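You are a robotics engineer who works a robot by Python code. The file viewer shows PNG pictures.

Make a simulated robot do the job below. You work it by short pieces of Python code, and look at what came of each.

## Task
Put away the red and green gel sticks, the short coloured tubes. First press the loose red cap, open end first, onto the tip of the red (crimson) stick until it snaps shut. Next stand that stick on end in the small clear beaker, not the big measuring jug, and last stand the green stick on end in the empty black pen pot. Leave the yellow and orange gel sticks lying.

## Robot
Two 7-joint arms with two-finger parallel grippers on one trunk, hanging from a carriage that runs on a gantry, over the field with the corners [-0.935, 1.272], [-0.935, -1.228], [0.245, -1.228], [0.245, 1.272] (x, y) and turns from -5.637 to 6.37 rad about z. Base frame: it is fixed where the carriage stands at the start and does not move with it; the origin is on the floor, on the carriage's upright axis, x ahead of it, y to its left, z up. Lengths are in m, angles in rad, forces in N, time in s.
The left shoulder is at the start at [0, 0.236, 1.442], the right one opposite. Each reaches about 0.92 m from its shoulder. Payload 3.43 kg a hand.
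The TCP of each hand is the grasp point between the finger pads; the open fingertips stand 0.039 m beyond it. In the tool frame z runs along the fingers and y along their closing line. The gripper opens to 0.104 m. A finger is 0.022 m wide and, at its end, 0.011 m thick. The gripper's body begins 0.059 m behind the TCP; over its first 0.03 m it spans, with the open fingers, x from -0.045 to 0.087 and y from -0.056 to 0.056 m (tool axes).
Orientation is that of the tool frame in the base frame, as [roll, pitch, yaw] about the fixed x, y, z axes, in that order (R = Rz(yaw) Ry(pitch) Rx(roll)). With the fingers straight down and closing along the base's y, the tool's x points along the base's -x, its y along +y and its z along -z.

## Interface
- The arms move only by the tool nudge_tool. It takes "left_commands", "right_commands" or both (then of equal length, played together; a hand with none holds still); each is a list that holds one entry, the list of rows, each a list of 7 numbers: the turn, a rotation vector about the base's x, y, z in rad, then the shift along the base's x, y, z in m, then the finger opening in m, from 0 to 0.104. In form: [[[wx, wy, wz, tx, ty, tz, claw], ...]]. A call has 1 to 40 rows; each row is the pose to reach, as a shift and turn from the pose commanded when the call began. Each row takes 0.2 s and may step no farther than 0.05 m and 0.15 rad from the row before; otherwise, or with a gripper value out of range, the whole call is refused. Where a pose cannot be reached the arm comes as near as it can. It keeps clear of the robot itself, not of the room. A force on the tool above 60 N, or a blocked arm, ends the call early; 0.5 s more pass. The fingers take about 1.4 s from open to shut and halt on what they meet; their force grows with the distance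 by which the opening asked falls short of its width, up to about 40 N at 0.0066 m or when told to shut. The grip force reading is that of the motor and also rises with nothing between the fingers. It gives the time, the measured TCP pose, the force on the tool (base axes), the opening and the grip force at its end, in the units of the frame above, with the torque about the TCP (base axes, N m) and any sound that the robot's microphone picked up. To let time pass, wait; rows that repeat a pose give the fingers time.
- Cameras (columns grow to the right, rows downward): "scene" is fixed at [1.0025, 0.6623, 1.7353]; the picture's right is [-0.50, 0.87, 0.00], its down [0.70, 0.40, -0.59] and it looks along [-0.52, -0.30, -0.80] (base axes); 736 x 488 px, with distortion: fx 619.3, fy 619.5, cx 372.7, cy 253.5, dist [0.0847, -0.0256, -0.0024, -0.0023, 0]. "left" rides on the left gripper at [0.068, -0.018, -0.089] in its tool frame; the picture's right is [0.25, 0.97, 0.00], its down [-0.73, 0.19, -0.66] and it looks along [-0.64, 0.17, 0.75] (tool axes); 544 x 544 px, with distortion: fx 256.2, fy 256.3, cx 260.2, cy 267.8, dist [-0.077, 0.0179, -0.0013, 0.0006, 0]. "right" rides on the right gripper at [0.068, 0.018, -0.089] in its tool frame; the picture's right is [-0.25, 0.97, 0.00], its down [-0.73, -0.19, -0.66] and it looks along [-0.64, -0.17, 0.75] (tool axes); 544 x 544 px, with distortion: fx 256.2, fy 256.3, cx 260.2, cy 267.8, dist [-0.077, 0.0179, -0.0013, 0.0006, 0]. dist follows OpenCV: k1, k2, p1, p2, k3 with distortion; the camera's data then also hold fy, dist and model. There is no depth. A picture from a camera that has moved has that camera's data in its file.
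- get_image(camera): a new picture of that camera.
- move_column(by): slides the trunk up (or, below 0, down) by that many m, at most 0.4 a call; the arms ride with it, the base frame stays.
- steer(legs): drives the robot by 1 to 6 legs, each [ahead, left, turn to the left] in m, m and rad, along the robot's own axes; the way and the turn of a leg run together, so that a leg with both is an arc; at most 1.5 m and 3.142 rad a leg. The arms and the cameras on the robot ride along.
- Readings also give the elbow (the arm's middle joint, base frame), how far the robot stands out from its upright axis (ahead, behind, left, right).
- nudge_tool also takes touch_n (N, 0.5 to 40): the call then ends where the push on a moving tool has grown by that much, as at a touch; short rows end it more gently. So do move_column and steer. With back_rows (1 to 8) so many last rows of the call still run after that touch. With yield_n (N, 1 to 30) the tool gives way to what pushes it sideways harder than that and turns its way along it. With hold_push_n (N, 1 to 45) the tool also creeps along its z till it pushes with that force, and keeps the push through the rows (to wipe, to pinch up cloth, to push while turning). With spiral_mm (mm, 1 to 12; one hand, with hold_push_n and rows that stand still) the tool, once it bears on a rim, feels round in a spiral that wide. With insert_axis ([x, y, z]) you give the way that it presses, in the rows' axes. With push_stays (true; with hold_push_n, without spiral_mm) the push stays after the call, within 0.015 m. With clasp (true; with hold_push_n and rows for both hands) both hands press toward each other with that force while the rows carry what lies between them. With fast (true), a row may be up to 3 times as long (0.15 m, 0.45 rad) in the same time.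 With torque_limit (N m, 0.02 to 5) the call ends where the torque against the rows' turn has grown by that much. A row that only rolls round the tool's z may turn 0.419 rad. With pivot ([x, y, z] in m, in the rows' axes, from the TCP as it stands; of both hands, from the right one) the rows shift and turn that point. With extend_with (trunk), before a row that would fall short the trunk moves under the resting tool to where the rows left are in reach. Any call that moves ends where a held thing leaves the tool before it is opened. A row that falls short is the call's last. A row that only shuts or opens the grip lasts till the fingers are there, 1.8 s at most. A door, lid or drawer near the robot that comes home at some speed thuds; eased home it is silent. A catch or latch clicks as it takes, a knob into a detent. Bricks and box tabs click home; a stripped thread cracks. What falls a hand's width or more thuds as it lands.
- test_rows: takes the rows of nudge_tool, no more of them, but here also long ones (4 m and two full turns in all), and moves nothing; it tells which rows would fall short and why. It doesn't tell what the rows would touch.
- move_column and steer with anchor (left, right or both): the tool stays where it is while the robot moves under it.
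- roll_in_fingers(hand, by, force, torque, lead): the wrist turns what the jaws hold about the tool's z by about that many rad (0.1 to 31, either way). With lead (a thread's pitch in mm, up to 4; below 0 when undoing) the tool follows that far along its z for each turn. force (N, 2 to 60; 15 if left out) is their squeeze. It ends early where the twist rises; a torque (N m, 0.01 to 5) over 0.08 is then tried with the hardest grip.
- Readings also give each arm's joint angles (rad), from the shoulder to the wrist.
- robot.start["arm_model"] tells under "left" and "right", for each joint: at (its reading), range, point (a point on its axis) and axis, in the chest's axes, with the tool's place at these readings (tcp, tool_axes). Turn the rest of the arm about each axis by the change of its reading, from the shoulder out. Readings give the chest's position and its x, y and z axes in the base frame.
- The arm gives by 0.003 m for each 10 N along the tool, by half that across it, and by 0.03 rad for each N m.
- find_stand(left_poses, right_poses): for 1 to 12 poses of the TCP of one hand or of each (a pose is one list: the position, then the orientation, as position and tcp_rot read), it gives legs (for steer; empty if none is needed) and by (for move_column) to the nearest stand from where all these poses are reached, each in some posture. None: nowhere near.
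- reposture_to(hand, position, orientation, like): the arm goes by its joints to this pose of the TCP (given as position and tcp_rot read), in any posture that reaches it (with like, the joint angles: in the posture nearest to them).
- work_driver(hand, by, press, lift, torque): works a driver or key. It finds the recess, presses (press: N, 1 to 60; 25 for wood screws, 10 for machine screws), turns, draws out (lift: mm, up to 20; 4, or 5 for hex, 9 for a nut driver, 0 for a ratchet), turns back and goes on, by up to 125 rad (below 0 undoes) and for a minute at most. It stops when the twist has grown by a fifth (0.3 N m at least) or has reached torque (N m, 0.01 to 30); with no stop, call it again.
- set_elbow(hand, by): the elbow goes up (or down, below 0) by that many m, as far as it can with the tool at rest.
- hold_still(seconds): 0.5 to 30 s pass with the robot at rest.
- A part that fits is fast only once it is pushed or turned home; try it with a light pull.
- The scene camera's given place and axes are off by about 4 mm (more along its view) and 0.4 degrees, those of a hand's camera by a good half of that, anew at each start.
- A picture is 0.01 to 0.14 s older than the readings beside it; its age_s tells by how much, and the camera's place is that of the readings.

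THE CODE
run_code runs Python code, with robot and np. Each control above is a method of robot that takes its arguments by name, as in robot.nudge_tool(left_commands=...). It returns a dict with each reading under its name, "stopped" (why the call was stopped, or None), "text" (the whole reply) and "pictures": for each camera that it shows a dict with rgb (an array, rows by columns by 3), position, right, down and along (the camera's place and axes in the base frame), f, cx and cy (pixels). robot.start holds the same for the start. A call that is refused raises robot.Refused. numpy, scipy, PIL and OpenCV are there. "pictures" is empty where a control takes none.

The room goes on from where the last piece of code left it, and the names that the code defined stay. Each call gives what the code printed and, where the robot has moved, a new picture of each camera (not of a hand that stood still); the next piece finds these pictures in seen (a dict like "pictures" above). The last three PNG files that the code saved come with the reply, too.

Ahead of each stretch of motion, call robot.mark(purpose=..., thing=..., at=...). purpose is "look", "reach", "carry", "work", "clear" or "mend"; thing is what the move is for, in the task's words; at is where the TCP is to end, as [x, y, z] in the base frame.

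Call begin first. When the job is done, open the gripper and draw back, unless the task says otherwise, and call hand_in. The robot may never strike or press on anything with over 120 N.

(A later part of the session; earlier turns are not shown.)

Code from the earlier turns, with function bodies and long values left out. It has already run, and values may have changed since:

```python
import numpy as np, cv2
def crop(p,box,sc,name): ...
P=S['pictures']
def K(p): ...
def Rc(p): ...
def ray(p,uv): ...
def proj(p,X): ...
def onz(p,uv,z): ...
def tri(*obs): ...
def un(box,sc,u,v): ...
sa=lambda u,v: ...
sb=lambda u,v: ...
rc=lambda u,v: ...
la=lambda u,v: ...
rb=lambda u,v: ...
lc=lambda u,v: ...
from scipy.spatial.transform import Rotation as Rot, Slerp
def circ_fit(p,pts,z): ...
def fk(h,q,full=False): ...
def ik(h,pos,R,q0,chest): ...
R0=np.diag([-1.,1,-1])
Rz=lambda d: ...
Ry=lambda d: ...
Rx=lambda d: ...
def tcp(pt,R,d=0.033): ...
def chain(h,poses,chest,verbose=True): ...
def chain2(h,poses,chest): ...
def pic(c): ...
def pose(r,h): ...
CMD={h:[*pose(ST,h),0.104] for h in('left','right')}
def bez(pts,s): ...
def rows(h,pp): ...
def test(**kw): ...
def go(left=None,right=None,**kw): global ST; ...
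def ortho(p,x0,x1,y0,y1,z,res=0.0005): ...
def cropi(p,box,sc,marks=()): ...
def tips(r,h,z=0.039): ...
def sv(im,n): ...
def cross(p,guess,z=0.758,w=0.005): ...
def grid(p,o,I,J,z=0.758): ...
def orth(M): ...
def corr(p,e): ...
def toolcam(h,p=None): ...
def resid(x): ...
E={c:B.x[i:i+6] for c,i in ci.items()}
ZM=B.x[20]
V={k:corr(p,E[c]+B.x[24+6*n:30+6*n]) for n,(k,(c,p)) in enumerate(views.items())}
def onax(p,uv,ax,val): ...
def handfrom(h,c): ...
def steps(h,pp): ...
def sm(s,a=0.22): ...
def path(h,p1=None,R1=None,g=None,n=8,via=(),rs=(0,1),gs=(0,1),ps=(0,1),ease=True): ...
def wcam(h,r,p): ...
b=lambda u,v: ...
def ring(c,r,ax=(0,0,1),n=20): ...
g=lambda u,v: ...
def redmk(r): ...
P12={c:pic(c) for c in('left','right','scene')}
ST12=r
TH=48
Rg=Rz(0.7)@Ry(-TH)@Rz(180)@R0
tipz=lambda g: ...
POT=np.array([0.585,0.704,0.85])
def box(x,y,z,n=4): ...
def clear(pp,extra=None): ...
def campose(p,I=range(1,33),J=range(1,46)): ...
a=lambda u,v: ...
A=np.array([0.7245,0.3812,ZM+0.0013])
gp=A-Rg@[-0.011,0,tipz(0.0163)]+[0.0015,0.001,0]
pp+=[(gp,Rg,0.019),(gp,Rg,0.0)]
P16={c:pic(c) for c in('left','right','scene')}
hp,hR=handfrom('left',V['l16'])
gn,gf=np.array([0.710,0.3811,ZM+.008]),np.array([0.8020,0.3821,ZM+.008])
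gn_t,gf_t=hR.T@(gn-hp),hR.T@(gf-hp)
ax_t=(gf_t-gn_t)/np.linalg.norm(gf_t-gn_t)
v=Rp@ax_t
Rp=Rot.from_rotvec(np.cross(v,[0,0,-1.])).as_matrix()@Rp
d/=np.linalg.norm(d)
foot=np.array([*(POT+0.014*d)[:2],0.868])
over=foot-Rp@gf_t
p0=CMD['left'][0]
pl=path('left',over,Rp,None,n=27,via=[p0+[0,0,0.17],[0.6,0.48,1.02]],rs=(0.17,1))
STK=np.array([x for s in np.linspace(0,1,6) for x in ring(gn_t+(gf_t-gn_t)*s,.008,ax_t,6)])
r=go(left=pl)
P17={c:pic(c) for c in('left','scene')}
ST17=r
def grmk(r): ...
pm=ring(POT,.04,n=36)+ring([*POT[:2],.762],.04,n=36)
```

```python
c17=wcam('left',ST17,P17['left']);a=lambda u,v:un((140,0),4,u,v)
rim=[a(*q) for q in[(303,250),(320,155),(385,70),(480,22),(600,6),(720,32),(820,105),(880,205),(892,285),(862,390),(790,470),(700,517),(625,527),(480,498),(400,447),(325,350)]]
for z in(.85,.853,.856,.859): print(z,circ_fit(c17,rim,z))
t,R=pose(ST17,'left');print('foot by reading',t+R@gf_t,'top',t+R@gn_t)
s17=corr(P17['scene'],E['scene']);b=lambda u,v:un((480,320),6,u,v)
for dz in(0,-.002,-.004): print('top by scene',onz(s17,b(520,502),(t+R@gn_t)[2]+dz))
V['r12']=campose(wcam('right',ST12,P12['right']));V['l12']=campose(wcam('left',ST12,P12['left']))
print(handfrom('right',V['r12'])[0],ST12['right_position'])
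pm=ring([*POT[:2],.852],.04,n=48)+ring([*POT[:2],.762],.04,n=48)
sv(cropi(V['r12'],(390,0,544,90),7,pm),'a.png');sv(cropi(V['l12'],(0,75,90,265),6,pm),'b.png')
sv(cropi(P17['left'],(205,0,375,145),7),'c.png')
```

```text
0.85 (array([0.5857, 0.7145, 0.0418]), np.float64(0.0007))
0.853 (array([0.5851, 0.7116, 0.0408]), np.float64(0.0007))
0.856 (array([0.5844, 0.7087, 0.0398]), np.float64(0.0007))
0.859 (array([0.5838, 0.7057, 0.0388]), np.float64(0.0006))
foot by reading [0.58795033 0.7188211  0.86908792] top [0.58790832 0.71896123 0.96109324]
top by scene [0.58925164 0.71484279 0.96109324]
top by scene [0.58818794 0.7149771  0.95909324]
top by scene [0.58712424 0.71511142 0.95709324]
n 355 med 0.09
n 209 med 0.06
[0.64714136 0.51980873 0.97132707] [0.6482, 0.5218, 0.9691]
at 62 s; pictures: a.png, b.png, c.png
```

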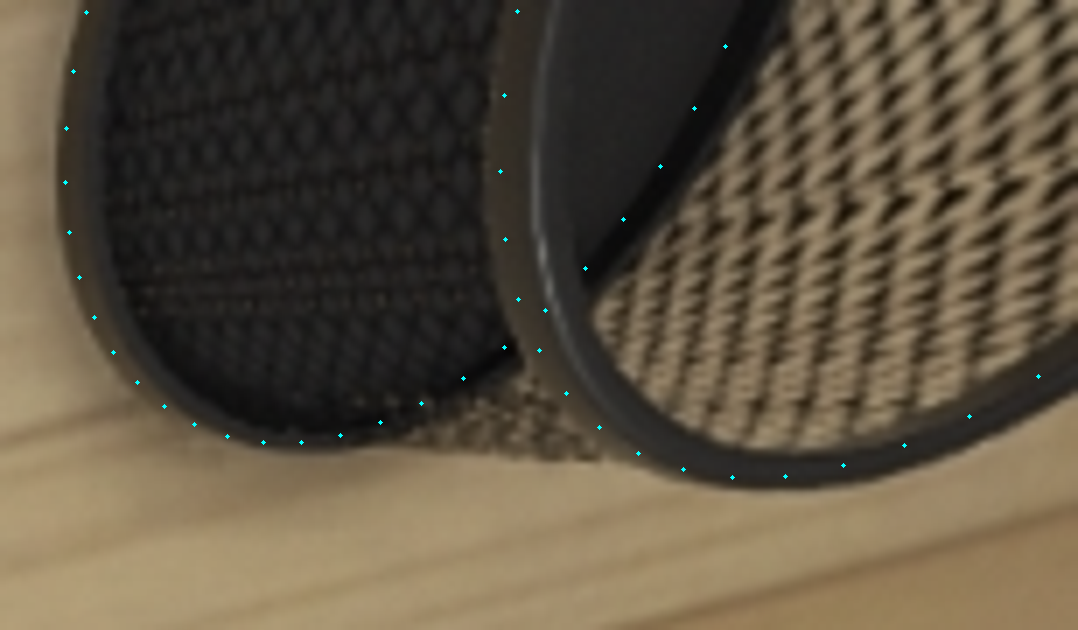

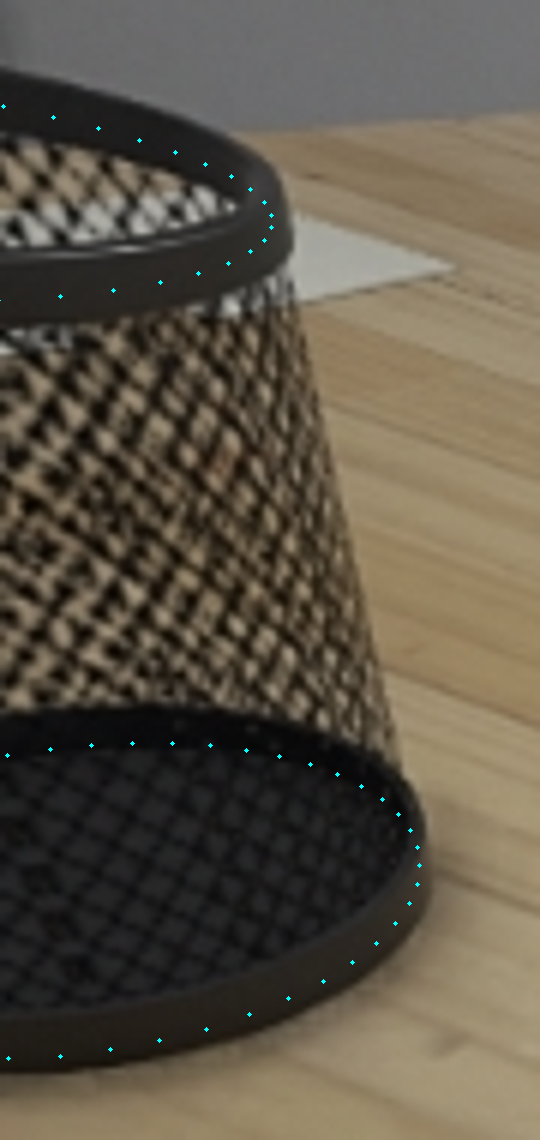

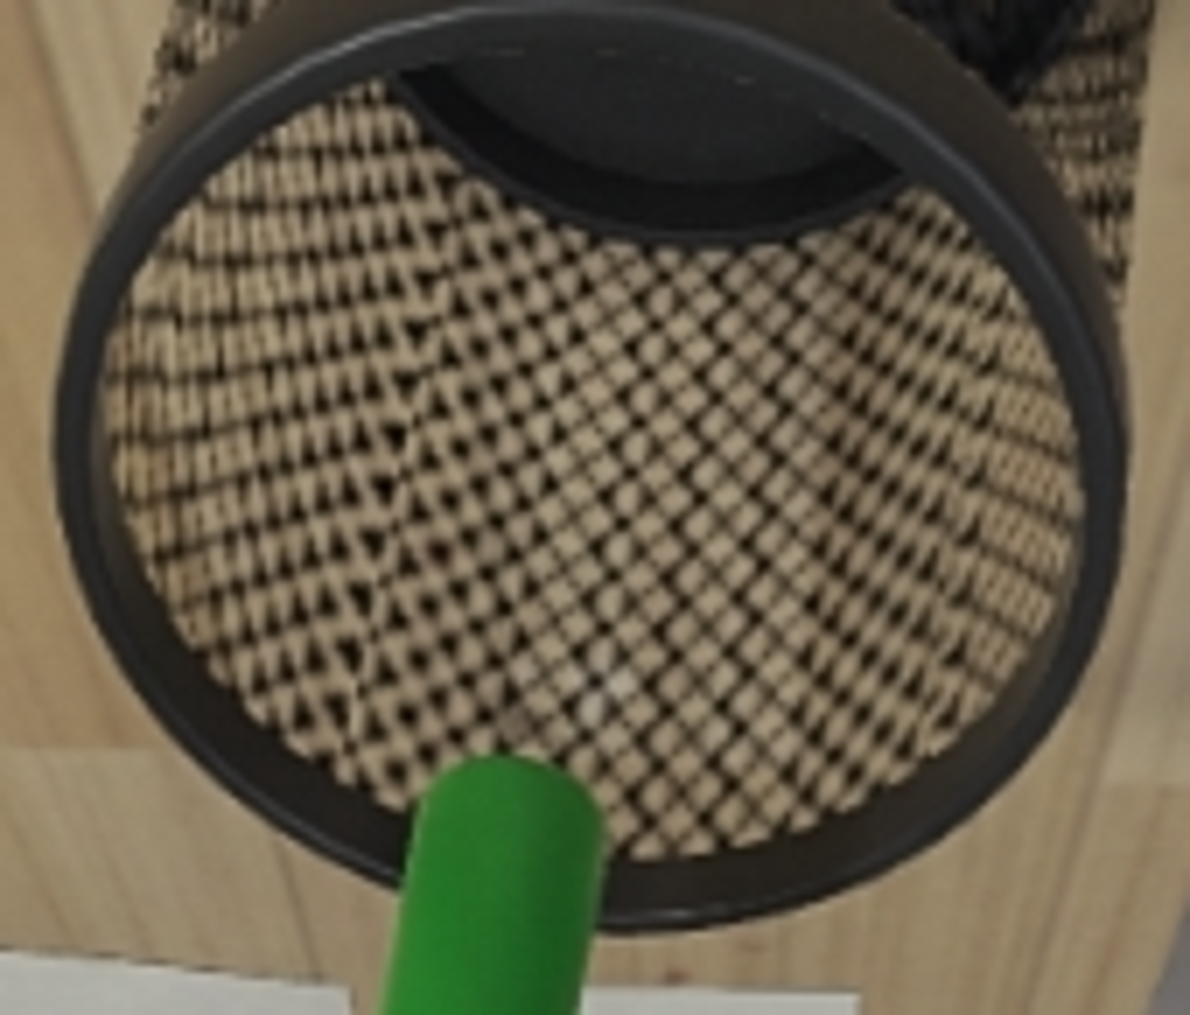

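```python
PC=np.array([0.5843,0.708]);ZR=0.857
for z in(.759,.762,.765): print(z,[np.linalg.norm(onz(c17,un((205,0),7,*q),z)[:2]-PC).round(4) for q in[(690,184),(520,135),(820,150)]])
def fingers(g):
    F=[]
    for t in np.linspace(0,.08,41):
        th=.011 if t<.019 else .015
        for x in(-.011,0,.011):
            for y in np.linspace(g/2,g/2+th,4): F+=[[x,y,tipz(g)-t],[x,-y,tipz(g)-t]]
    return np.vstack([F,box((-.03,.03),(-.058,.058),(-.11,-.059),12)])
def rimclear(p,R,g):
    X=p+fingers(g)@R.T;rr=np.linalg.norm(X[:,:2]-PC,axis=1)
    return np.hypot(np.maximum(abs(rr-.0397)-.0017,0),np.maximum(X[:,2]-ZR,0)).min().round(4)
t,R=pose(ST17,'left')
for off in np.arange(.010,.026,.002):
    p=np.array([*(PC+off*d[:2]),.7615])-R@gf_t;print(round(off,3),[rimclear(p,R,g) for g in(.0163,.021,.023)])
```

```text
0.759 [np.float64(0.0418), np.float64(0.0424), np.float64(0.0399)]
0.762 [np.float64(0.0396), np.float64(0.0403), np.float64(0.0379)]
0.765 [np.float64(0.0374), np.float64(0.0382), np.float64(0.0359)]
0.01 [np.float64(0.0), np.float64(0.0), np.float64(0.0)]
0.012 [np.float64(0.0012), np.float64(0.0003), np.float64(0.0)]
0.014 [np.float64(0.0024), np.float64(0.0011), np.float64(0.0005)]
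0.016 [np.float64(0.0037), np.float64(0.0024), np.float64(0.0018)]
0.018 [np.float64(0.0049), np.float64(0.0035), np.float64(0.0028)]
0.02 [np.float64(0.0059), np.float64(0.0039), np.float64(0.003)]
0.022 [np.float64(0.0042), np.float64(0.0023), np.float64(0.0015)]
0.024 [np.float64(0.0026), np.float64(0.0007), np.float64(0.0)]
at 62 s; pictures: none, as the robot has not moved
```

```python
want=np.array([*(PC+0.019*d[:2]),.773]);sh=want-(t+R@gf_t);p0=CMD['left'][0].copy();print(sh)
robot.mark(purpose='carry',thing='green gel stick',at=list(p0+sh-[0,0,.009]))
r=go(left=path('left',p0+sh,None,None,n=9,via=[p0+sh*[1,1,.2]]))
P18={c:pic(c) for c in('left','scene')};ST18=r
t,R=pose(r,'left');print('foot',t+R@gf_t,R@ax_t)
pm=ring([*PC,.857],.0397,n=48)
sv(cropi(wcam('left',r,P18['left']),(130,130,390,330),5,grmk(r)+pm),'a.png')
sv(cropi(corr(P18['scene'],E['scene']),(480,360,600,485),8),'b.png')
```

```text
[ 0.00276107  0.00706448 -0.09608792]
None
t: 64.4
left_position: [0.585, 0.7074, 0.8595]
left_tcp_rot: [3.136, 0.732, -1.931]
left_contact_force: [0.4, 1.3, 0.4]
left_wrist_torque: [0.0, -0.01, 0.01]
left_opening: 0.0162
left_finger_force: 39.8
left_joint angles: [-0.148, -0.702, 1.449, 0.983, 1.817, 1.897, -2.438]
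left_elbow: [0.1639, 0.6311, 0.9934]
right_position: [0.5997, 0.1007, 0.9295]
right_tcp_rot: [3.136, 0.0, 3.139]
right_contact_force: [-0.4, -0.5, -0.1]
right_wrist_torque: [0.01, -0.01, -0.01]
right_opening: 0.0599
right_finger_force: 0.1
right_joint angles: [0.131, -0.206, 1.232, 1.028, 1.876, 2.833, 1.742]
right_elbow: [0.2526, 0.1467, 1.0022]
left joints allow a turn about the tool's z of: [0.524, -5.76]
chest position: [0.1312, 0.3996, 1.2124]
foot [0.59118842 0.7240547  0.77302331] [ 4.51375855e-04  6.07230153e-04 -9.99999714e-01]
at 64 s; pictures: scene, left, a.png, b.png
```

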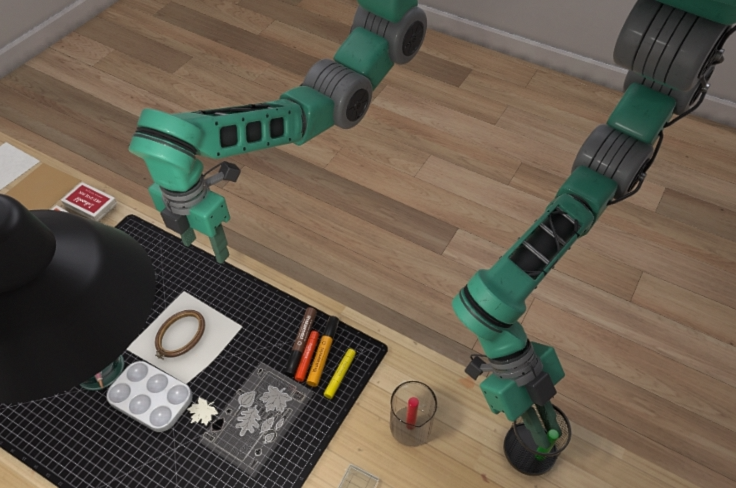

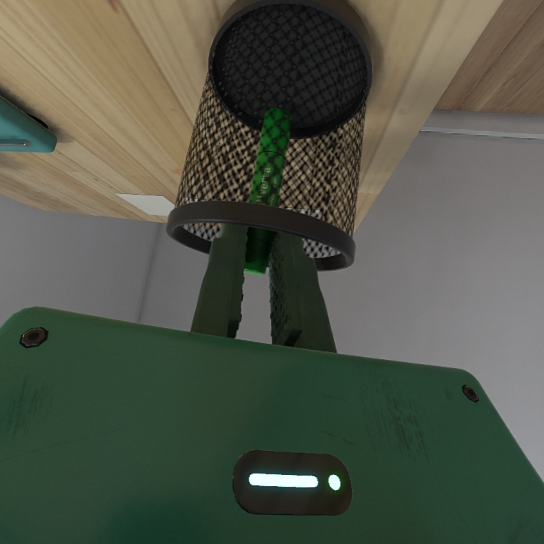

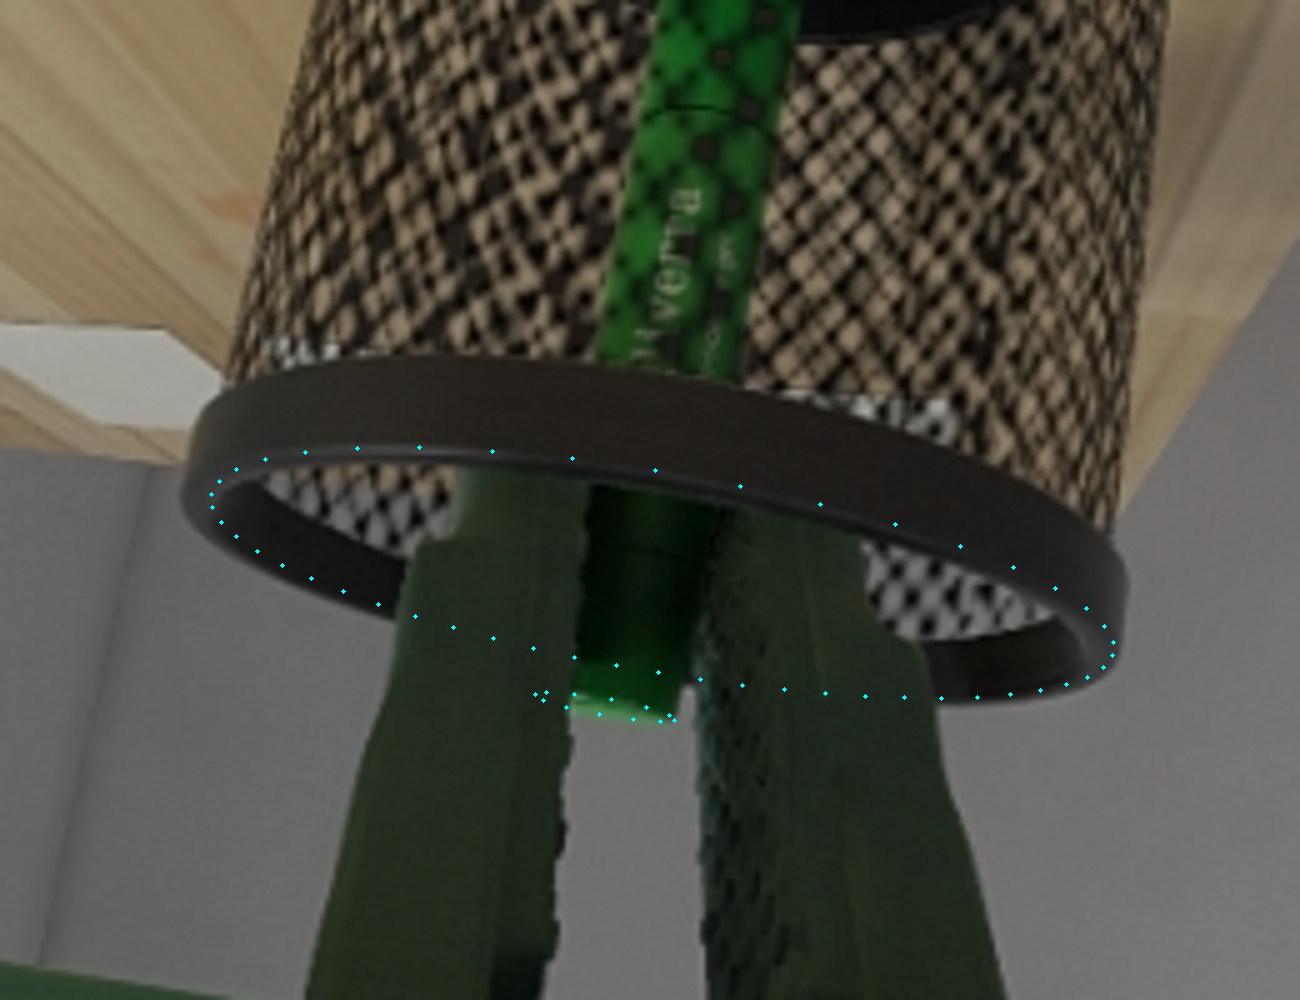

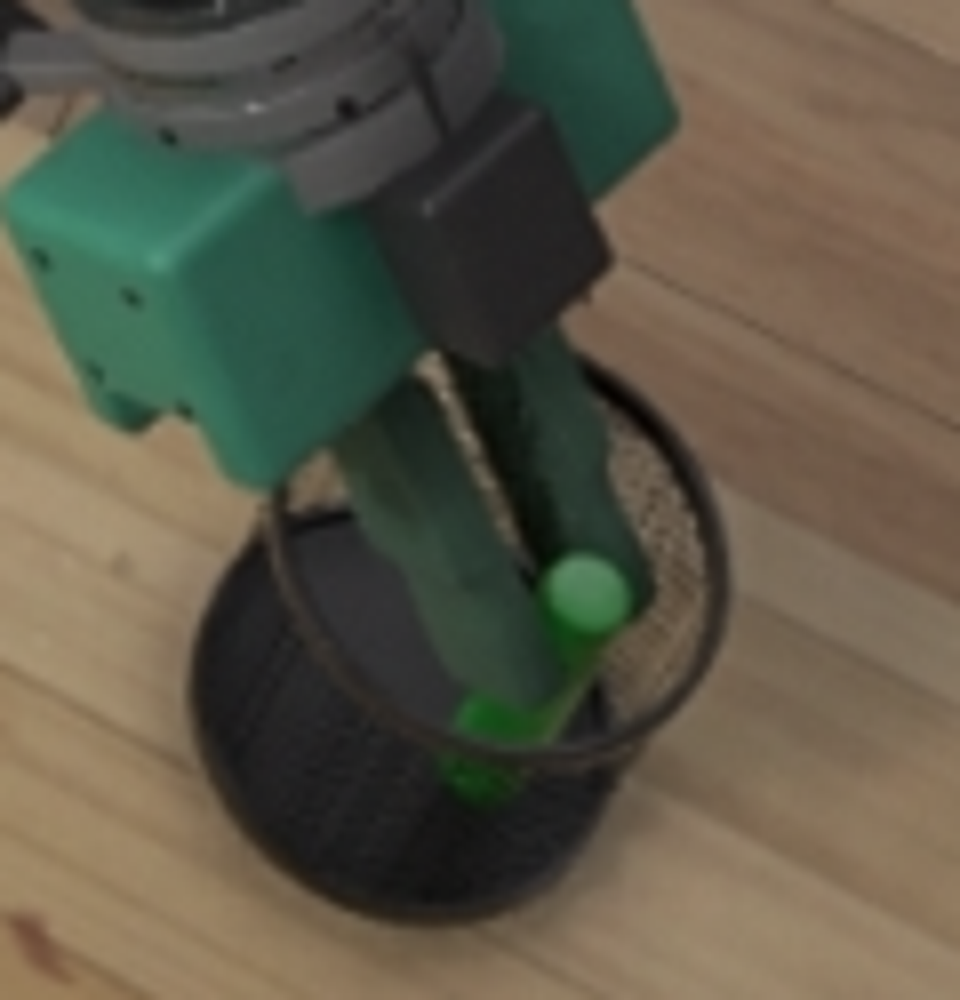

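```python
p0=CMD['left'][0].copy()
robot.mark(purpose='carry',thing='green gel stick',at=list(p0+[0.0003,0.0013,-0.010]))
r=go(left=path('left',p0+[0.0003,0.0013,-0.016],None,None,n=14,via=[p0+[0.0003,0.0013,-0.003]],ease=False),touch_n=2)
P19={c:pic(c) for c in('left','scene')};ST19=r
t,R=pose(r,'left');print('foot',t+R@gf_t,R@ax_t,[rimclear(t,R,g) for g in(.0163,.022)])
sv(cropi(wcam('left',r,P19['left']),(130,0,400,330),4,grmk(r)+pm+ring([*PC,.763],.038,n=40)),'a.png')
sv(cropi(corr(P19['scene'],E['scene']),(480,360,600,485),7),'b.png')
```

```text
stopped in row 11 (left hand): the force on the tool changed by as much as was asked; the commanded pose now lies on the row's line, as far along as the tool got
t: 67.1
left_position: [0.5875, 0.7096, 0.8489]
left_tcp_rot: [3.136, 0.732, -1.931]
left_contact_force: [-0.2, -0.4, 0.4]
left_wrist_torque: [0.0, -0.02, 0.02]
left_opening: 0.0162
left_finger_force: 40.0
left_joint angles: [-0.145, -0.693, 1.428, 0.977, 1.829, 1.876, -2.419]
left_elbow: [0.1648, 0.6297, 0.9943]
right_position: [0.5998, 0.1007, 0.9295]
right_tcp_rot: [3.136, 0.0, 3.139]
right_contact_force: [-0.1, 0.1, -0.1]
right_wrist_torque: [0.01, -0.02, -0.01]
right_opening: 0.0599
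right_finger_force: 0.1
right_joint angles: [0.131, -0.206, 1.232, 1.028, 1.876, 2.833, 1.742]
right_elbow: [0.2526, 0.1467, 1.0022]
left joints allow a turn about the tool's z of: [0.524, -5.76]
chest position: [0.1313, 0.3996, 1.2124]
stopped in row 11 (left hand): the force on the tool changed by as much as was asked; the commanded pose now lies on the row's line, as far along as the tool got
foot [0.59368842 0.7262547  0.76242331] [ 4.51375855e-04  6.07230153e-04 -9.99999714e-01] [np.float64(0.0043), np.float64(0.0018)]
at 67 s; pictures: scene, left, a.png, b.png
```

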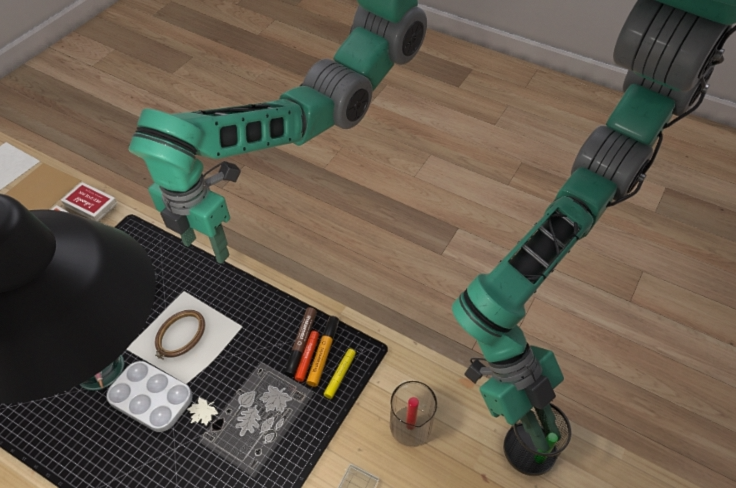

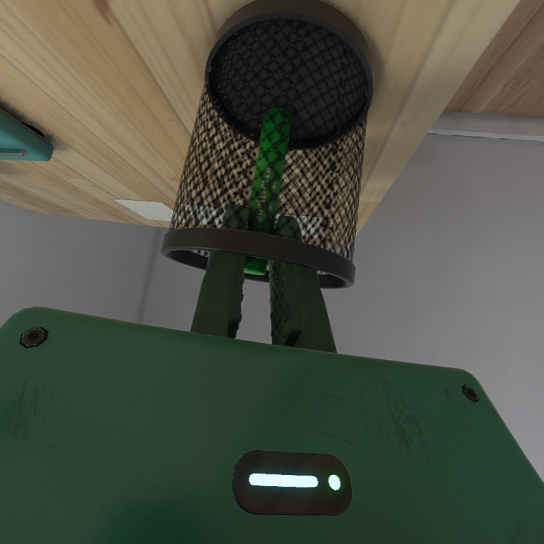

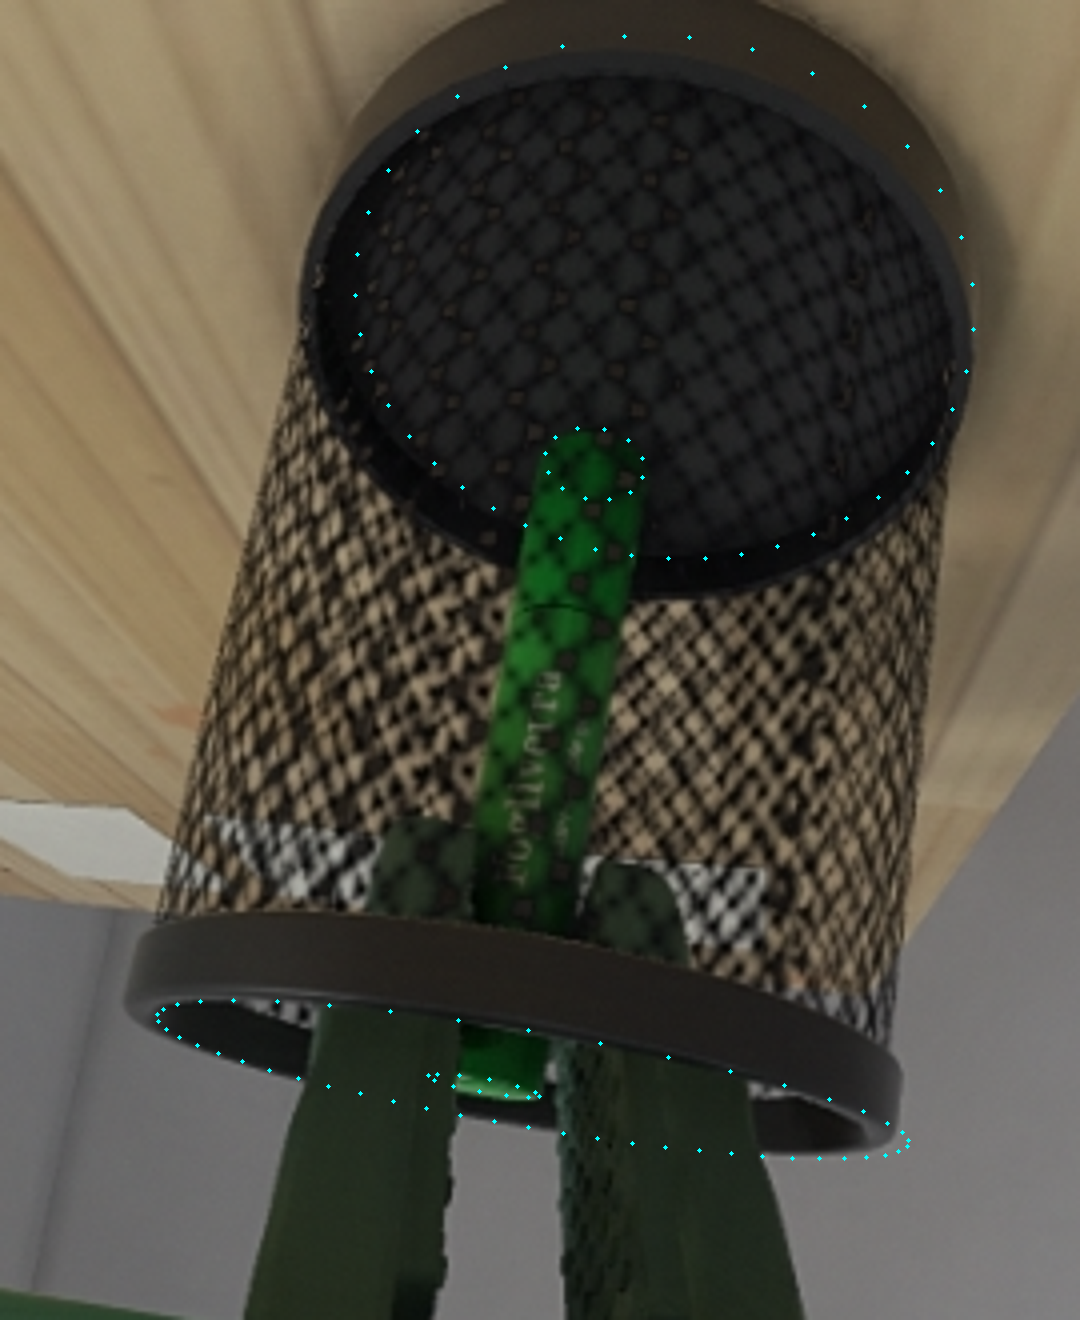

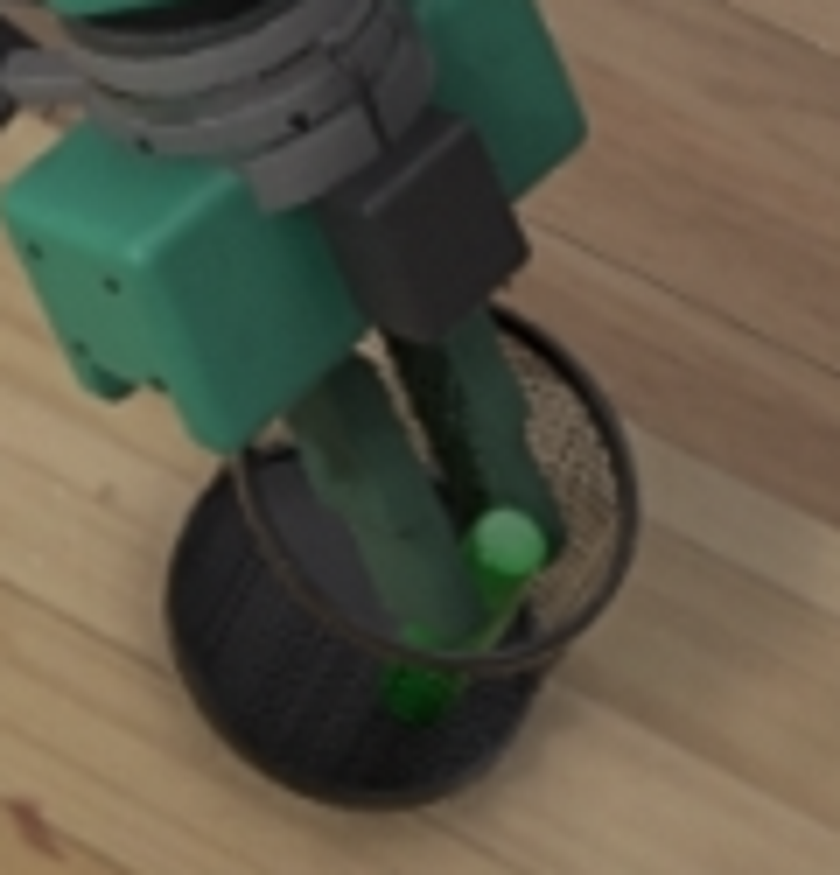

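```python
p0=CMD['left'][0].copy()
robot.mark(purpose='clear',thing='green gel stick',at=list(p0))
r=go(left=[(p0,CMD['left'][1],0.0228)])
P20={c:pic(c) for c in('left','scene')};ST20=r
sv(cropi(wcam('left',r,P20['left']),(130,0,400,330),3,grmk(r)),'a.png')
sv(cropi(corr(P20['scene'],E['scene']),(480,360,600,485),7),'b.png')
```

```text
None
t: 67.8
left_position: [0.5874, 0.7096, 0.8488]
left_tcp_rot: [3.136, 0.732, -1.931]
left_contact_force: [-0.6, 0.6, -0.5]
left_mean force: [-0.16, -0.25, 0.31]
left_wrist_torque: [-0.03, 0.01, -0.02]
left_opening: 0.0224
left_finger_force: 0.0
left_joint angles: [-0.145, -0.693, 1.428, 0.976, 1.829, 1.876, -2.419]
left_elbow: [0.1648, 0.6297, 0.9943]
right_position: [0.5998, 0.1007, 0.9295]
right_tcp_rot: [3.136, 0.0, 3.139]
right_contact_force: [0.4, -0.6, 0.4]
right_mean force: [0.01, -0.15, 0.35]
right_wrist_torque: [0.01, 0.0, -0.01]
right_opening: 0.0599
right_finger_force: 0.0
right_joint angles: [0.131, -0.206, 1.232, 1.028, 1.876, 2.833, 1.742]
right_elbow: [0.2526, 0.1467, 1.0022]
left joints allow a turn about the tool's z of: [0.524, -5.76]
chest position: [0.1312, 0.3996, 1.2124]
at 68 s; pictures: scene, left, a.png, b.png
```

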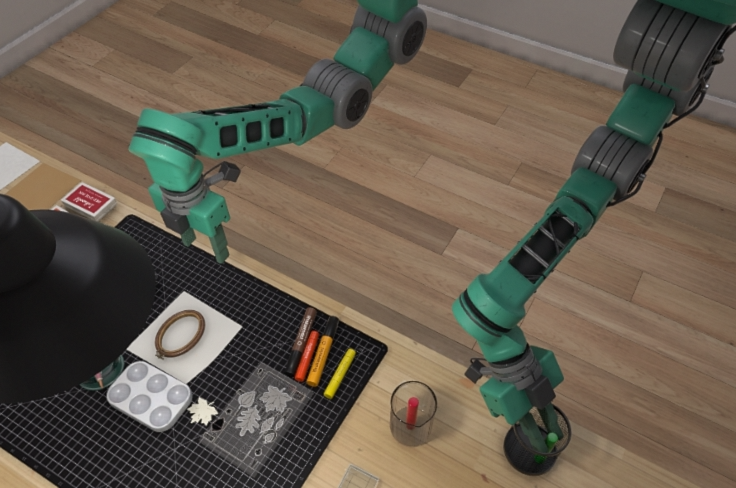

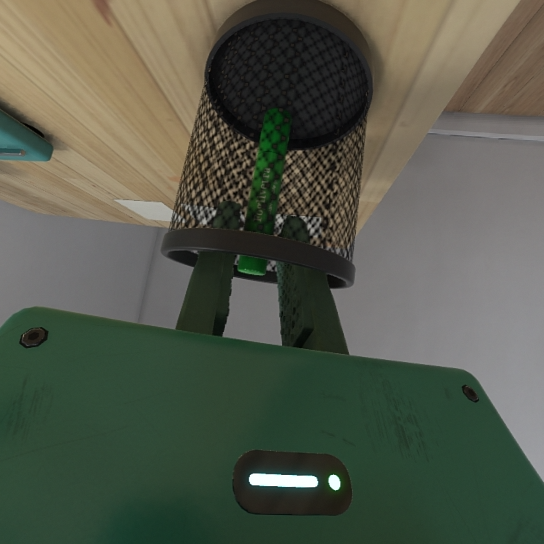

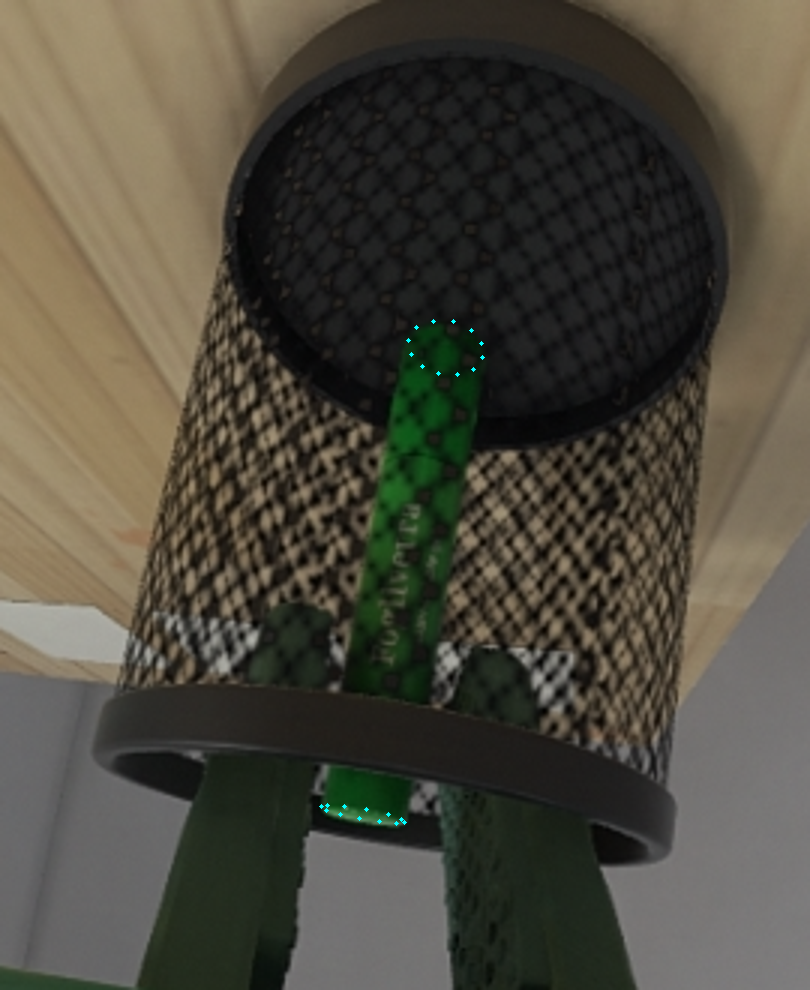

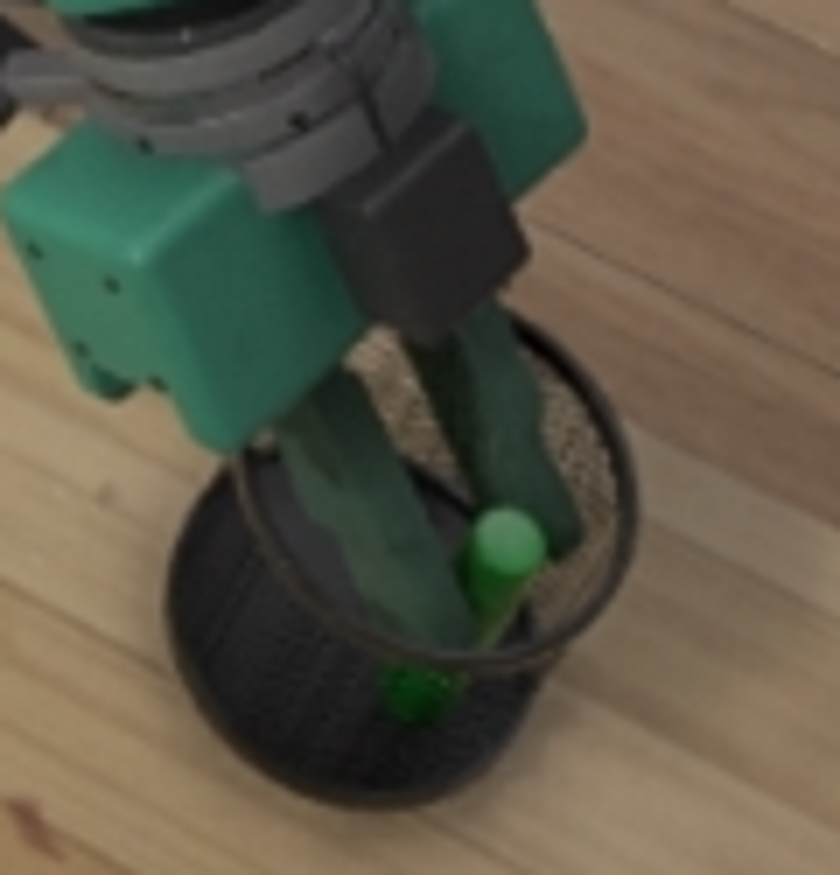

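```python
p0,Rl,g0=CMD['left'];CM=list(CMD['left']);u=np.array([0,0,1.])-0.5*d
up=[(p0+u*s,Rl,g0) for s in(.003,.009,.018,.03,.044)]
CMD['left']=list(up[-1]);end=np.array([0.49,0.68,0.97])
pl=up+path('left',end,None,0.07,n=7,via=[p0+u*0.09],gs=(.15,1),ease=False);CMD['left']=CM
print([rimclear(p,R,g) for p,R,g in pl]);c=clear(pl);steps('left',pl)
tt=robot.test_rows(left_commands=rows('left',pl))['text'];print(tt)
if 'every row' in tt and c['beaker']>0.02:
    robot.mark(purpose='clear',thing='green gel stick',at=list(end))
    r=go(left=pl)
    P21={c:pic(c) for c in('left','scene','right')}
    sv(np.vstack([cropi(P['scene'],(260,295,600,488),3),cropi(P21['scene'],(260,295,600,488),3)]),'a.png')
    s=corr(P21['scene'],E['scene'])
    sv(cropi(s,(380,370,590,485),6,[[0.6462,0.523,z] for z in(.763,.8555)]+[[0.592,0.7215,z] for z in(.762,.8545)]),'b.png')
```

```text
[np.float64(0.0025), np.float64(0.0046), np.float64(0.0061), np.float64(0.0114), np.float64(0.0149), np.float64(0.0277), np.float64(0.04), np.float64(0.0513), np.float64(0.0605), np.float64(0.0682), np.float64(0.0748), np.float64(0.0812)]
{'beaker': np.float64(0.041), 'pot': np.float64(0.0), 'low': np.float64(0.824)}
left max step 0.018 0.0
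every row is in reach
None
t: 70.6
left_position: [0.4884, 0.6801, 0.9713]
left_tcp_rot: [3.137, 0.731, -1.927]
left_contact_force: [-0.5, -0.2, -0.5]
left_wrist_torque: [0.01, 0.01, -0.01]
left_opening: 0.0704
left_finger_force: 0.1
left_joint angles: [-0.279, -1.061, 1.534, 1.541, 1.494, 2.358, -2.808]
left_elbow: [0.0962, 0.6471, 1.0017]
right_position: [0.5995, 0.1008, 0.9295]
right_tcp_rot: [3.136, -0.002, 3.139]
right_contact_force: [-0.1, -1.0, 0.0]
right_wrist_torque: [-0.02, 0.05, -0.03]
right_opening: 0.0599
right_finger_force: 0.2
right_joint angles: [0.131, -0.223, 1.288, 0.983, 1.902, 2.805, 1.768]
right_elbow: [0.2528, 0.1462, 1.0045]
left joints allow a turn about the tool's z of: [0.175, -6.283]
chest position: [0.1296, 0.3992, 1.2096]
at 71 s; pictures: scene, left, a.png, b.png
```

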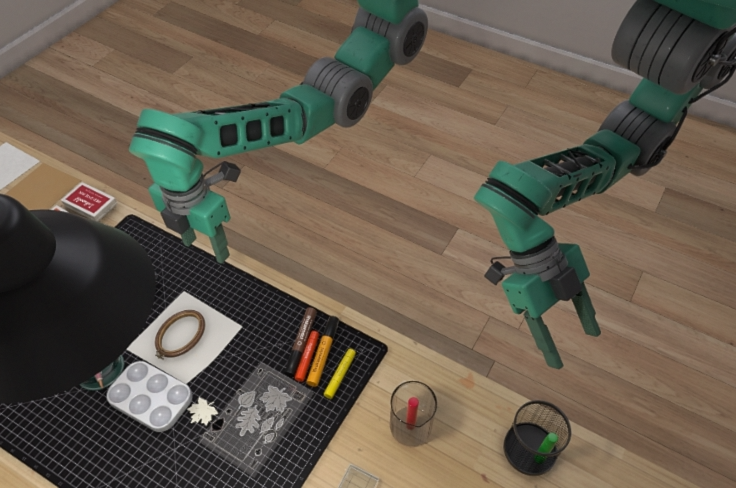

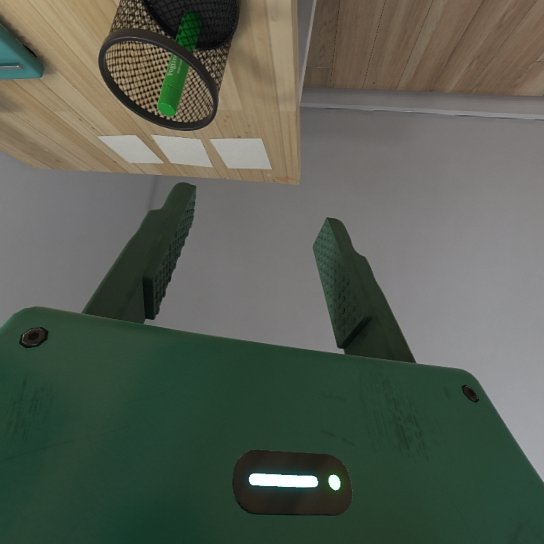

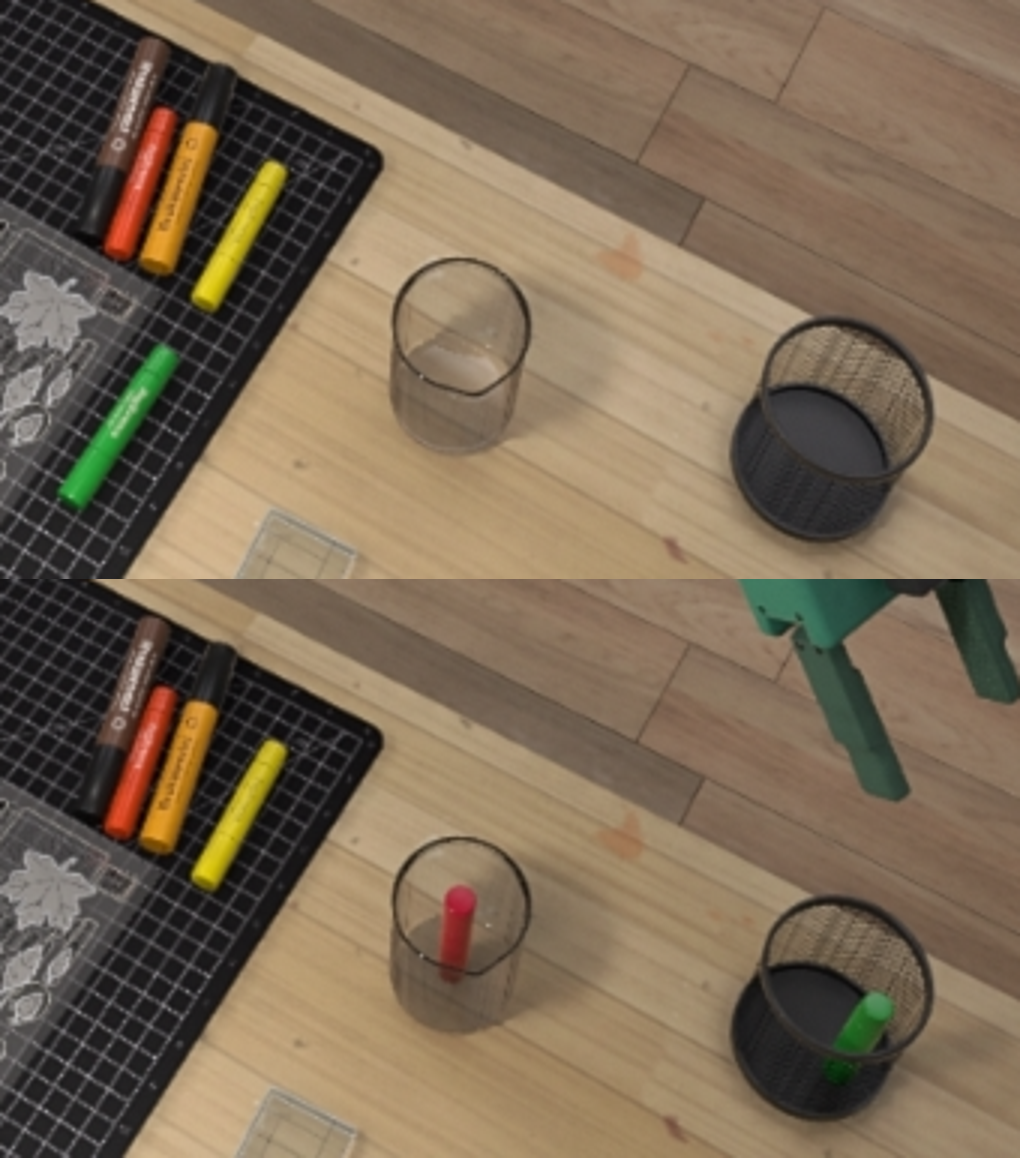

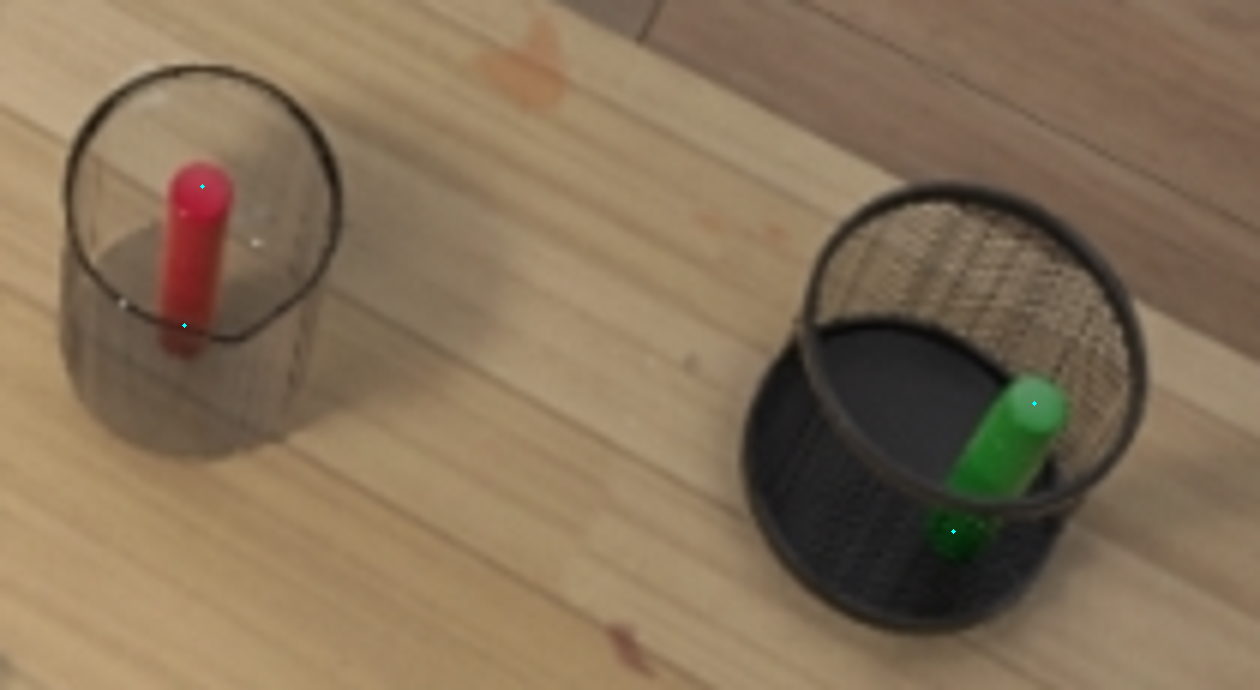

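Request:
hand_in()

```text
Handed in.
```

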